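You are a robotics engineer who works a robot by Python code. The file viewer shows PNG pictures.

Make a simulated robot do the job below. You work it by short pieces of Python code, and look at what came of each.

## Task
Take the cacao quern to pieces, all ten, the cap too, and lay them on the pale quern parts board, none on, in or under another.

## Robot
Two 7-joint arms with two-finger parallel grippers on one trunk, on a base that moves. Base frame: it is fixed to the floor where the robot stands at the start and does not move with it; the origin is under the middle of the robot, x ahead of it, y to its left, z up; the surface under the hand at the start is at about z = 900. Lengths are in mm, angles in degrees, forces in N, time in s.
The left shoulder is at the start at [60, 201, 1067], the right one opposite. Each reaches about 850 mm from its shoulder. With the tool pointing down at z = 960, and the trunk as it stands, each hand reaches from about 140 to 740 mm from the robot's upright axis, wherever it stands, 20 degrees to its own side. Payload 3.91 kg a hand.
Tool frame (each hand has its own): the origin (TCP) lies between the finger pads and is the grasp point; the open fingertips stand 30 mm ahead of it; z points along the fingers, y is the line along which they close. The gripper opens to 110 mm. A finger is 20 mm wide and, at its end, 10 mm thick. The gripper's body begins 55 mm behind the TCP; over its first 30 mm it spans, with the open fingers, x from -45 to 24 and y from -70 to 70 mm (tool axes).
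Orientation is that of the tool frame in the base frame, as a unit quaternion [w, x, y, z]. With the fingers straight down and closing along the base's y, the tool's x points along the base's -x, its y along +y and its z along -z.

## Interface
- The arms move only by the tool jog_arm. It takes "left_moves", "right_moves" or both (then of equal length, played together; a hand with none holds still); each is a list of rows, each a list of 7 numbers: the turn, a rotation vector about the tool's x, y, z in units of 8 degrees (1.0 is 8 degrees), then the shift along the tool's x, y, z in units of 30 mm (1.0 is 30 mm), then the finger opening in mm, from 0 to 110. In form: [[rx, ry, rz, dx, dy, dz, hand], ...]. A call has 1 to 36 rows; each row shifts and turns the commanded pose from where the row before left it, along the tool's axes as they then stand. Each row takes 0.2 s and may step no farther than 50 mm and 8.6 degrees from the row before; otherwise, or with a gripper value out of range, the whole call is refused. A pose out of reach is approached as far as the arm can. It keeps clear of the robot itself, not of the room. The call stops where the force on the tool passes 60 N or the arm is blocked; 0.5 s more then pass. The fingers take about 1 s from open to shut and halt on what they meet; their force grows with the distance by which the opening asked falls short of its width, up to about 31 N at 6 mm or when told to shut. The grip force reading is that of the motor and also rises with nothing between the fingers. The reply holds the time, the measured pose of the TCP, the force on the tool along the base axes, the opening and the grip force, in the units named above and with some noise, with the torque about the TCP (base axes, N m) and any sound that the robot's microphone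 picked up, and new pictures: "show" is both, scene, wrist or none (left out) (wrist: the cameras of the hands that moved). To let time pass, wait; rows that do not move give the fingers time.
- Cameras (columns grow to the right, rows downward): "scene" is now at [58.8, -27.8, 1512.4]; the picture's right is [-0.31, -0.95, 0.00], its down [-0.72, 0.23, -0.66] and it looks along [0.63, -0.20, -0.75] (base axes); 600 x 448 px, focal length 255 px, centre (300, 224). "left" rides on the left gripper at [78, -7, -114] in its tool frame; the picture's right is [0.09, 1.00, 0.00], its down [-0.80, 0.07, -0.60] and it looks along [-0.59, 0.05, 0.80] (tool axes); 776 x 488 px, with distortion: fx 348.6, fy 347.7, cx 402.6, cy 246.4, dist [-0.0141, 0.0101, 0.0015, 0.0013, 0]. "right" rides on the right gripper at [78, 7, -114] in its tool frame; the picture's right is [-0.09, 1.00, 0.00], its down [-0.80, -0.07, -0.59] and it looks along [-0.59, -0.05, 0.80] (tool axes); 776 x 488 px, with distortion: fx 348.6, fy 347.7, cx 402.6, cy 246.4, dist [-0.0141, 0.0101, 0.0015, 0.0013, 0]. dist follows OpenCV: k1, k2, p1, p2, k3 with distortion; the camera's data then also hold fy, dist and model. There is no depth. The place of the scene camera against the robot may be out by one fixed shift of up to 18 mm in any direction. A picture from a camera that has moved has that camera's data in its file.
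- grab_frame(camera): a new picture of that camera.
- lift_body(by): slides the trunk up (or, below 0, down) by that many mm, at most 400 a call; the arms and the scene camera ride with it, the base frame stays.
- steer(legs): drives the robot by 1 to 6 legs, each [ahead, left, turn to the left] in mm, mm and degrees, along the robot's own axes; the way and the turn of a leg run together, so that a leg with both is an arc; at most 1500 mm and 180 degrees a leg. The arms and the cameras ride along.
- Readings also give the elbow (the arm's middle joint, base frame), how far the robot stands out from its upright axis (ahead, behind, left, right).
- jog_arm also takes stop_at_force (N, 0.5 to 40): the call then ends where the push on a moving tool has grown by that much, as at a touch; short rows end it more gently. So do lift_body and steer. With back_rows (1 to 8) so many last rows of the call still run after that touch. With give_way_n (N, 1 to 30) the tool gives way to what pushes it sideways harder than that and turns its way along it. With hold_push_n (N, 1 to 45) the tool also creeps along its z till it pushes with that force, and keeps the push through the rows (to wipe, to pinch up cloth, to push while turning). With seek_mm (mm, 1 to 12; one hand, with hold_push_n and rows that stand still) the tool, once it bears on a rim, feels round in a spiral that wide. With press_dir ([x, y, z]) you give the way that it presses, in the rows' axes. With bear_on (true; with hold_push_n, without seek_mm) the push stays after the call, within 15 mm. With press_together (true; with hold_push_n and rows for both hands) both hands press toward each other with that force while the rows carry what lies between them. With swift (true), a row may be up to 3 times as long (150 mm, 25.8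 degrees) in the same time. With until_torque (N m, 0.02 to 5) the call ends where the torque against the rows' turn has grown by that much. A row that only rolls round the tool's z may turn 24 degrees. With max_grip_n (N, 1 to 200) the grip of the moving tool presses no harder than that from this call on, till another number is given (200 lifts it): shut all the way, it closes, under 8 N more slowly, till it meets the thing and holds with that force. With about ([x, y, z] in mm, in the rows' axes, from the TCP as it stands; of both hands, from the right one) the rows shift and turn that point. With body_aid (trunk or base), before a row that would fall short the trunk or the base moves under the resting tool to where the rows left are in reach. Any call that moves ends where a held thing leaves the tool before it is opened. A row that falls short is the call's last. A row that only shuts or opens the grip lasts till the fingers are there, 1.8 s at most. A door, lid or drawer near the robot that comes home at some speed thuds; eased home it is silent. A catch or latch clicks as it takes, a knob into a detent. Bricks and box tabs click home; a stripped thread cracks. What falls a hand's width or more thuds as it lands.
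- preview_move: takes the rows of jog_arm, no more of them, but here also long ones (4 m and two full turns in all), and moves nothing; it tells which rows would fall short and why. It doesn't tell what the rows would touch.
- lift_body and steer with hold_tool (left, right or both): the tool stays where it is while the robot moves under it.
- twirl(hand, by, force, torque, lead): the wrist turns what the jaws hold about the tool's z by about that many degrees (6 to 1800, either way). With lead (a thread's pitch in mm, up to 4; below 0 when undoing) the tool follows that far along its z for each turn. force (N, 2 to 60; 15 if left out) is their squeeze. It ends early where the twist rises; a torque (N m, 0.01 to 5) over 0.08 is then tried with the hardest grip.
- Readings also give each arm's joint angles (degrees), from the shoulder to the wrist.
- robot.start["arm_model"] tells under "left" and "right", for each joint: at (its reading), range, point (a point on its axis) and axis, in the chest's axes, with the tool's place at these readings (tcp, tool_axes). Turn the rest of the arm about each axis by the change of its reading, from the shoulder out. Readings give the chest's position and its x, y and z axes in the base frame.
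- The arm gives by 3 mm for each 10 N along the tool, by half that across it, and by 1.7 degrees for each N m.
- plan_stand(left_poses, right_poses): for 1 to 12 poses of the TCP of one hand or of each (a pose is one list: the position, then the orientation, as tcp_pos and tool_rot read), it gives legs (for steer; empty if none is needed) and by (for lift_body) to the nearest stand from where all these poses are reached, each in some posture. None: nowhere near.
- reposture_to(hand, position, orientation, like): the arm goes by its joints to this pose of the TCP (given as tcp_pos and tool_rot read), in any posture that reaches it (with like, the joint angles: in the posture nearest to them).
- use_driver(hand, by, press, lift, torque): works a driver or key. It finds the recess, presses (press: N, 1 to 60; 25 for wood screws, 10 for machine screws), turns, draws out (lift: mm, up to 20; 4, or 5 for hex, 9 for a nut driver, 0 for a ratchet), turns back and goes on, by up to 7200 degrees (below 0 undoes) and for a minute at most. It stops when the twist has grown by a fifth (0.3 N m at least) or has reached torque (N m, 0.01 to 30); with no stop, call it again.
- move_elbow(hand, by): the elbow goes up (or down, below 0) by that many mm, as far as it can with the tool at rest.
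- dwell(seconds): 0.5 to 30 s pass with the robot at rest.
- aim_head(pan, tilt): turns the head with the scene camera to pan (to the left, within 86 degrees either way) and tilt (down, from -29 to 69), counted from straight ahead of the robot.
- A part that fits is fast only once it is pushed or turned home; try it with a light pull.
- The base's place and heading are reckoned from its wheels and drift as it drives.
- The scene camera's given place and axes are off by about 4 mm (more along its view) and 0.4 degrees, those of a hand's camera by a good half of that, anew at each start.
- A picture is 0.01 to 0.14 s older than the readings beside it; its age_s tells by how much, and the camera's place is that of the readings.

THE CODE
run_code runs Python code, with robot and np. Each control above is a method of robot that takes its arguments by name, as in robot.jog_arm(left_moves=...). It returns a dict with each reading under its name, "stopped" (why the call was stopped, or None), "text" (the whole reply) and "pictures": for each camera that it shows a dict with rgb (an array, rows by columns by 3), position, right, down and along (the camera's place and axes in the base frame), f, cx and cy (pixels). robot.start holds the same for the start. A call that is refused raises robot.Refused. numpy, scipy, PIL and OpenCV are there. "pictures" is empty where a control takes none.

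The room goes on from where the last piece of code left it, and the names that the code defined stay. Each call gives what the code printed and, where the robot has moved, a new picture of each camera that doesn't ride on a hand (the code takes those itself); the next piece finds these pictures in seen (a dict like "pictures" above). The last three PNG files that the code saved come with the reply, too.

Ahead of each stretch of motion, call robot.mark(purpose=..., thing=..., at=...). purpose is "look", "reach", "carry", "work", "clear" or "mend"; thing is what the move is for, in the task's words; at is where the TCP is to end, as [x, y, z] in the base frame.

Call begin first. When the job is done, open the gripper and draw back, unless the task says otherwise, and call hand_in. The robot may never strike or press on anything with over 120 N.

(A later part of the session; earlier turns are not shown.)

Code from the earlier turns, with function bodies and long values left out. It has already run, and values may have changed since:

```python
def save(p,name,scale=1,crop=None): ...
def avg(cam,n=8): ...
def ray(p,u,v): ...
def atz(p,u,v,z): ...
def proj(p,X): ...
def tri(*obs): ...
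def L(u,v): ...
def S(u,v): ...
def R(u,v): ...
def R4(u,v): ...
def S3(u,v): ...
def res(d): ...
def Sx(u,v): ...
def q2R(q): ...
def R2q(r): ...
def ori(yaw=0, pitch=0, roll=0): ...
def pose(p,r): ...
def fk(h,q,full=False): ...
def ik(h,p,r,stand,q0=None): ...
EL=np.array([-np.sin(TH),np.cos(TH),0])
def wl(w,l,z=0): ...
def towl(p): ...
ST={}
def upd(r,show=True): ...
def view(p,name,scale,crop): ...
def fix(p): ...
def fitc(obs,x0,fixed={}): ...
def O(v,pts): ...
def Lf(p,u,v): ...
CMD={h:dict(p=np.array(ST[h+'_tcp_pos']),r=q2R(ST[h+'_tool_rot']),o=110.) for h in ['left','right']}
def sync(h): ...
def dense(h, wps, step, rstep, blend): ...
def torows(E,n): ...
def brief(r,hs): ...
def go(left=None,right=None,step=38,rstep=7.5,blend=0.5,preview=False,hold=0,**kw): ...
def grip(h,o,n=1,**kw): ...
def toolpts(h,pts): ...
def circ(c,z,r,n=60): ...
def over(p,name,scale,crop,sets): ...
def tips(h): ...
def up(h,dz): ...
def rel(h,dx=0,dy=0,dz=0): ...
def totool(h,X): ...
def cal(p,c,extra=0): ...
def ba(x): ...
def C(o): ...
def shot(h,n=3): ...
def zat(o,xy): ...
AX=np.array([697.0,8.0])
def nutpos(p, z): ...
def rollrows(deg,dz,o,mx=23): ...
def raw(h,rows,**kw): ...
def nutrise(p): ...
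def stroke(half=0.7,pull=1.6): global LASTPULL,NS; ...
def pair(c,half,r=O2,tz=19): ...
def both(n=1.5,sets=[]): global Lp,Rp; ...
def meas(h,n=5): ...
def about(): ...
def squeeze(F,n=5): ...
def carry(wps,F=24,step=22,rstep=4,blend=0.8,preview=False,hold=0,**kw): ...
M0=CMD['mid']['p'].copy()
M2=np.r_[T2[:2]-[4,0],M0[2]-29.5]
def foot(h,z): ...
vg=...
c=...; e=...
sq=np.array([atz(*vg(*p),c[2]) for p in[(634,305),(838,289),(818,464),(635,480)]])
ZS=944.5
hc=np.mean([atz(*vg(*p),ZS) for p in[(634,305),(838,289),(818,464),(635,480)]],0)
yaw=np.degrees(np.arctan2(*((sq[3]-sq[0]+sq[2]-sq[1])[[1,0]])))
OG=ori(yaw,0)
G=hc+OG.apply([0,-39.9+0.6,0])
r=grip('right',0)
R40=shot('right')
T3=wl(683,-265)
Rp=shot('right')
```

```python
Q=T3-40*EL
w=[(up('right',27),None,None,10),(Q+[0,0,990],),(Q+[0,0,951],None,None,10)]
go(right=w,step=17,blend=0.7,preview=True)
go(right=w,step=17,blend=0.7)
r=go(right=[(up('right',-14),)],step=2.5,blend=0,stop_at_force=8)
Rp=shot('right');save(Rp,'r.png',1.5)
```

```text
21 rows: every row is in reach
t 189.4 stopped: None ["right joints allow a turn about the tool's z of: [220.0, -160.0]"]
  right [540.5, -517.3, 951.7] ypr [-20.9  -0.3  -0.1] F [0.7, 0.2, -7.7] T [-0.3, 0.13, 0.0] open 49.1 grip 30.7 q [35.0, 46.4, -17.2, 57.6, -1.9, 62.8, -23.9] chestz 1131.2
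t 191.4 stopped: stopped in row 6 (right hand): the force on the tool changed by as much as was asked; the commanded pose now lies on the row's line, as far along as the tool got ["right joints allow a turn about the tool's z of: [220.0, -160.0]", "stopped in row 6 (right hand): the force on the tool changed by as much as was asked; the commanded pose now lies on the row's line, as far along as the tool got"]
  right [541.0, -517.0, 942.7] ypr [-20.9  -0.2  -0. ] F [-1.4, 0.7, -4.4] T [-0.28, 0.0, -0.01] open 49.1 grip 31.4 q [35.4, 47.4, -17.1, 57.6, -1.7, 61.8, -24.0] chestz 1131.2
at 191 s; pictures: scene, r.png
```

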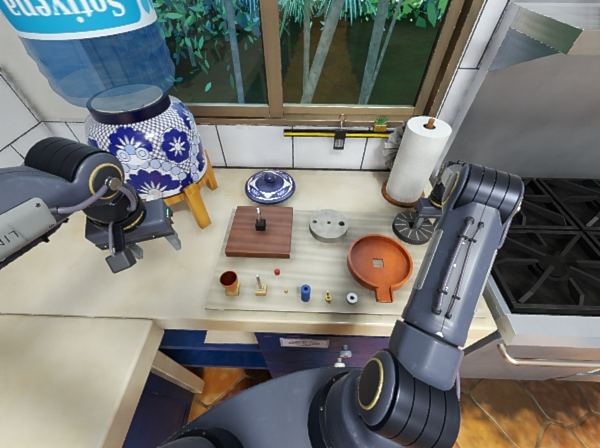

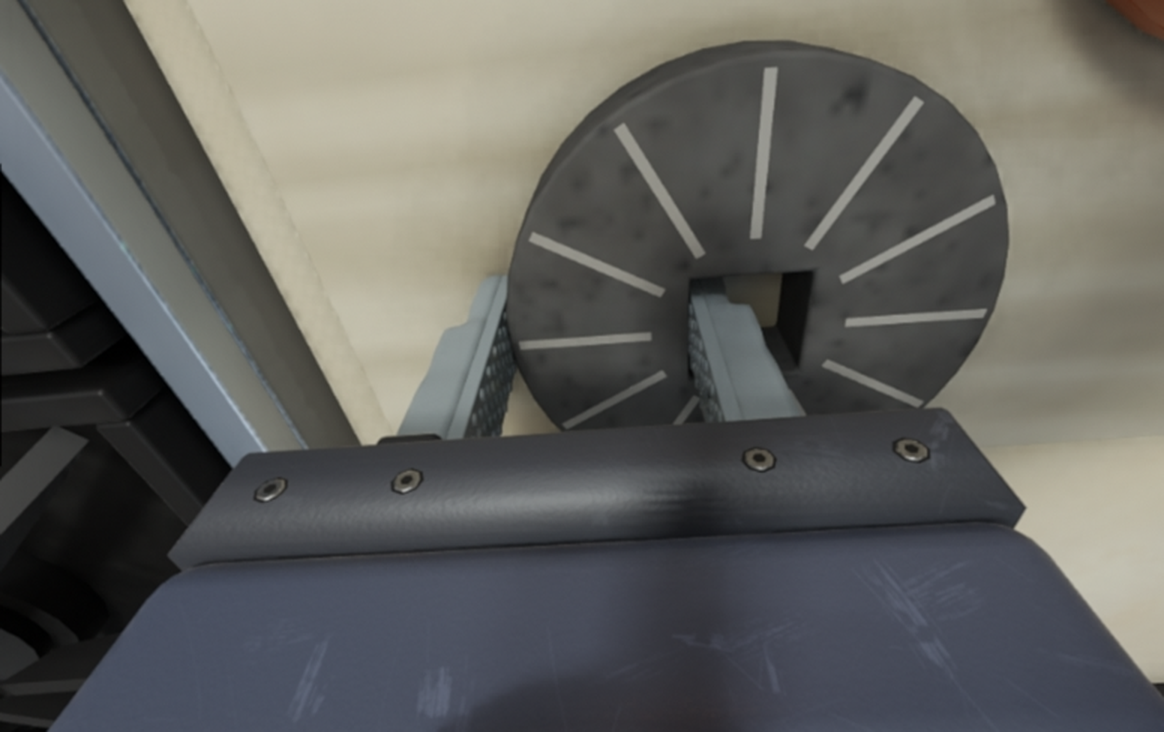

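```python
robot.mark(purpose='clear',thing='lower stone of the quern',at=[400,-400,1200])
grip('right',58)
go(right=[(up('right',55),None,None,16),([400,-400,1200],None,80)])
Rp=shot('right');Lp=shot('left');Sp=fix(avg('scene',8))
save(Rp,'r.png',1.5);vsf=view(Sp,'s.png',4,(190,160,500,330));save(Lp,'l.png',1.5)
```

```text
t 192.7 stopped: None ["right joints allow a turn about the tool's z of: [220.0, -160.0]"]
  right [541.3, -517.2, 943.1] ypr [-20.9  -0.3  -0.1] F [0.1, -0.7, -0.7] T [-0.03, 0.02, 0.01] open 58.0 grip 0.0 q [35.5, 47.6, -17.0, 57.2, -1.7, 62.1, -24.0] chestz 1131.3
t 196.4 stopped: None ["right joints allow a turn about the tool's z of: [180.0, -150.0]"]
  right [398.2, -399.4, 1197.8] ypr [-21.   -0.1   0.1] F [0.5, 0.5, -0.9] T [0.0, 0.01, -0.03] open 80.2 grip 0.0 q [17.4, -0.1, -17.8, 86.9, -16.3, 81.6, -13.5] chestz 1132.3
at 196 s; pictures: scene, r.png, s.png, l.png
```

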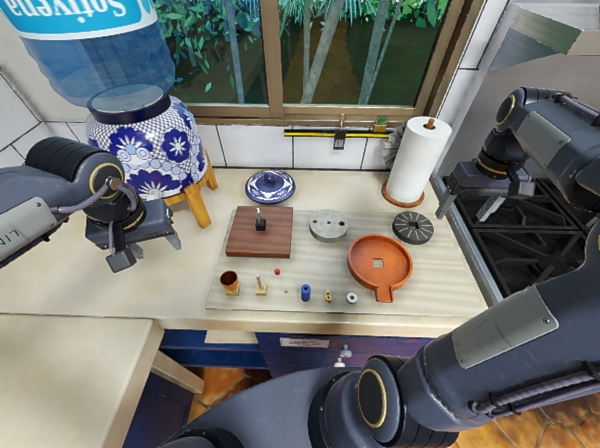

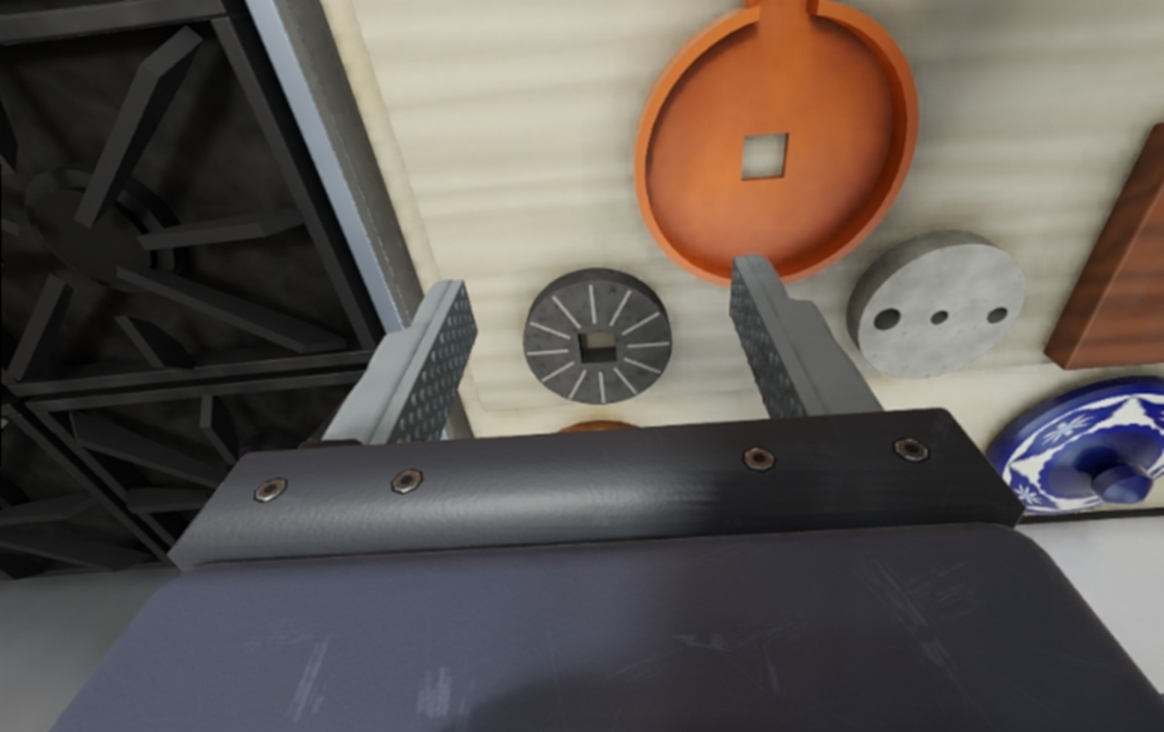

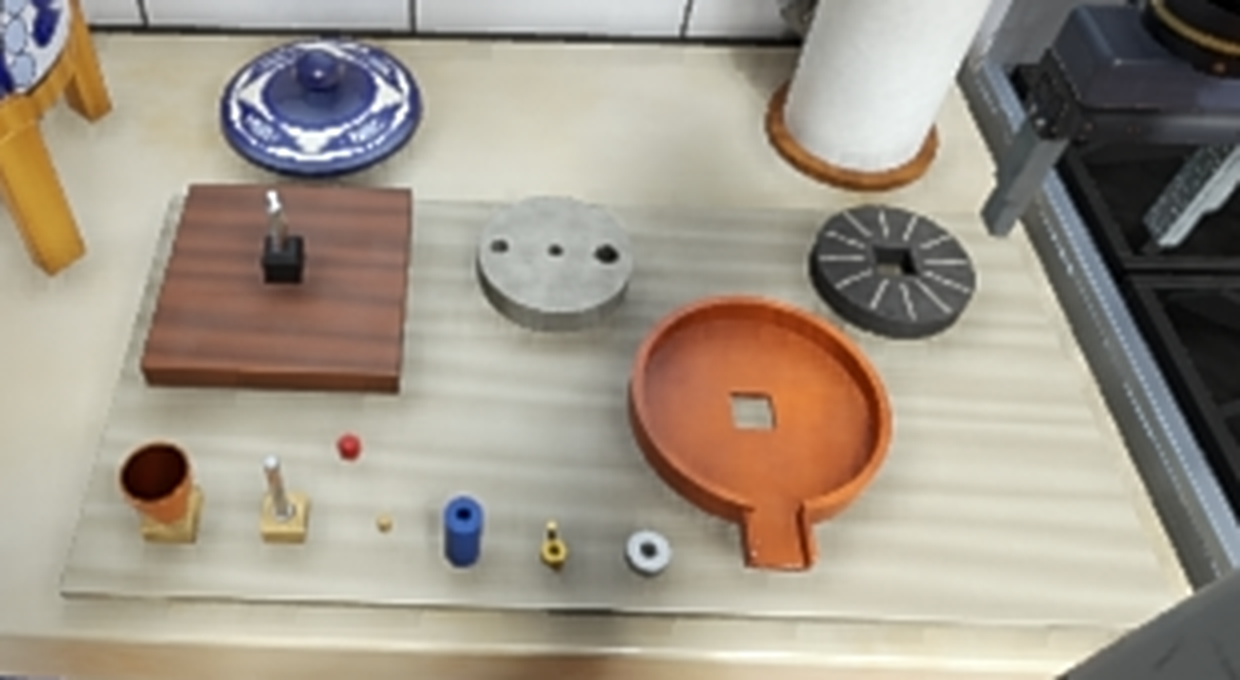

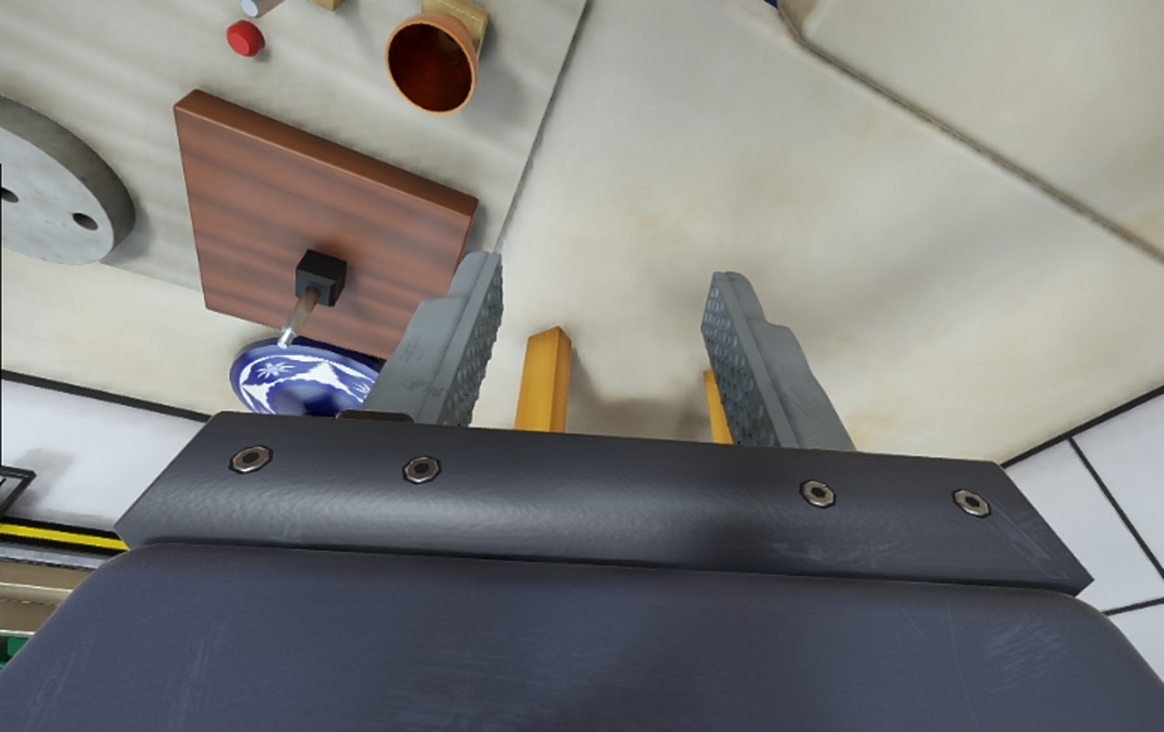

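```python
print('board',[towl(atz(*Lf(Rp,*p),911)) for p in[(487,411),(1000,368),(356,10)]],[towl(atz(*vsf(*p),911)) for p in[(62,593),(170,197),(800,616)]])
B=towl(atz(*Lf(Rp,598,347),939));U=towl(atz(*Lf(Rp,939,317),941));T=towl(atz(*Lf(Rp,765,157),918))
print('bed',B,'runner',U,'tray',T,'gaps',np.linalg.norm(B-T)-160,np.linalg.norm(U-T)-160)
print('spout',towl(atz(*vsf(780,568),915)),'base',[towl(atz(*vsf(*p),941)) for p in[(190,185),(412,189),(141,366),(400,376)]])
```

```text
board [array([ 765., -387.]), array([765., 113.]), array([ 426., -390.])] [array([386., 363.]), array([765., 368.]), array([ 387., -138.])]
bed [ 681. -264.] runner [680.  19.] tray [ 543. -127.] gaps 34.45565047074359 40.21238722916223
spout [ 418. -130.] base [array([751., 341.]), array([753., 142.]), array([554., 340.]), array([551., 141.])]
at 196 s; pictures: none, as the robot has not moved
```

Request:
hand_in()

```text
Handed in.
```

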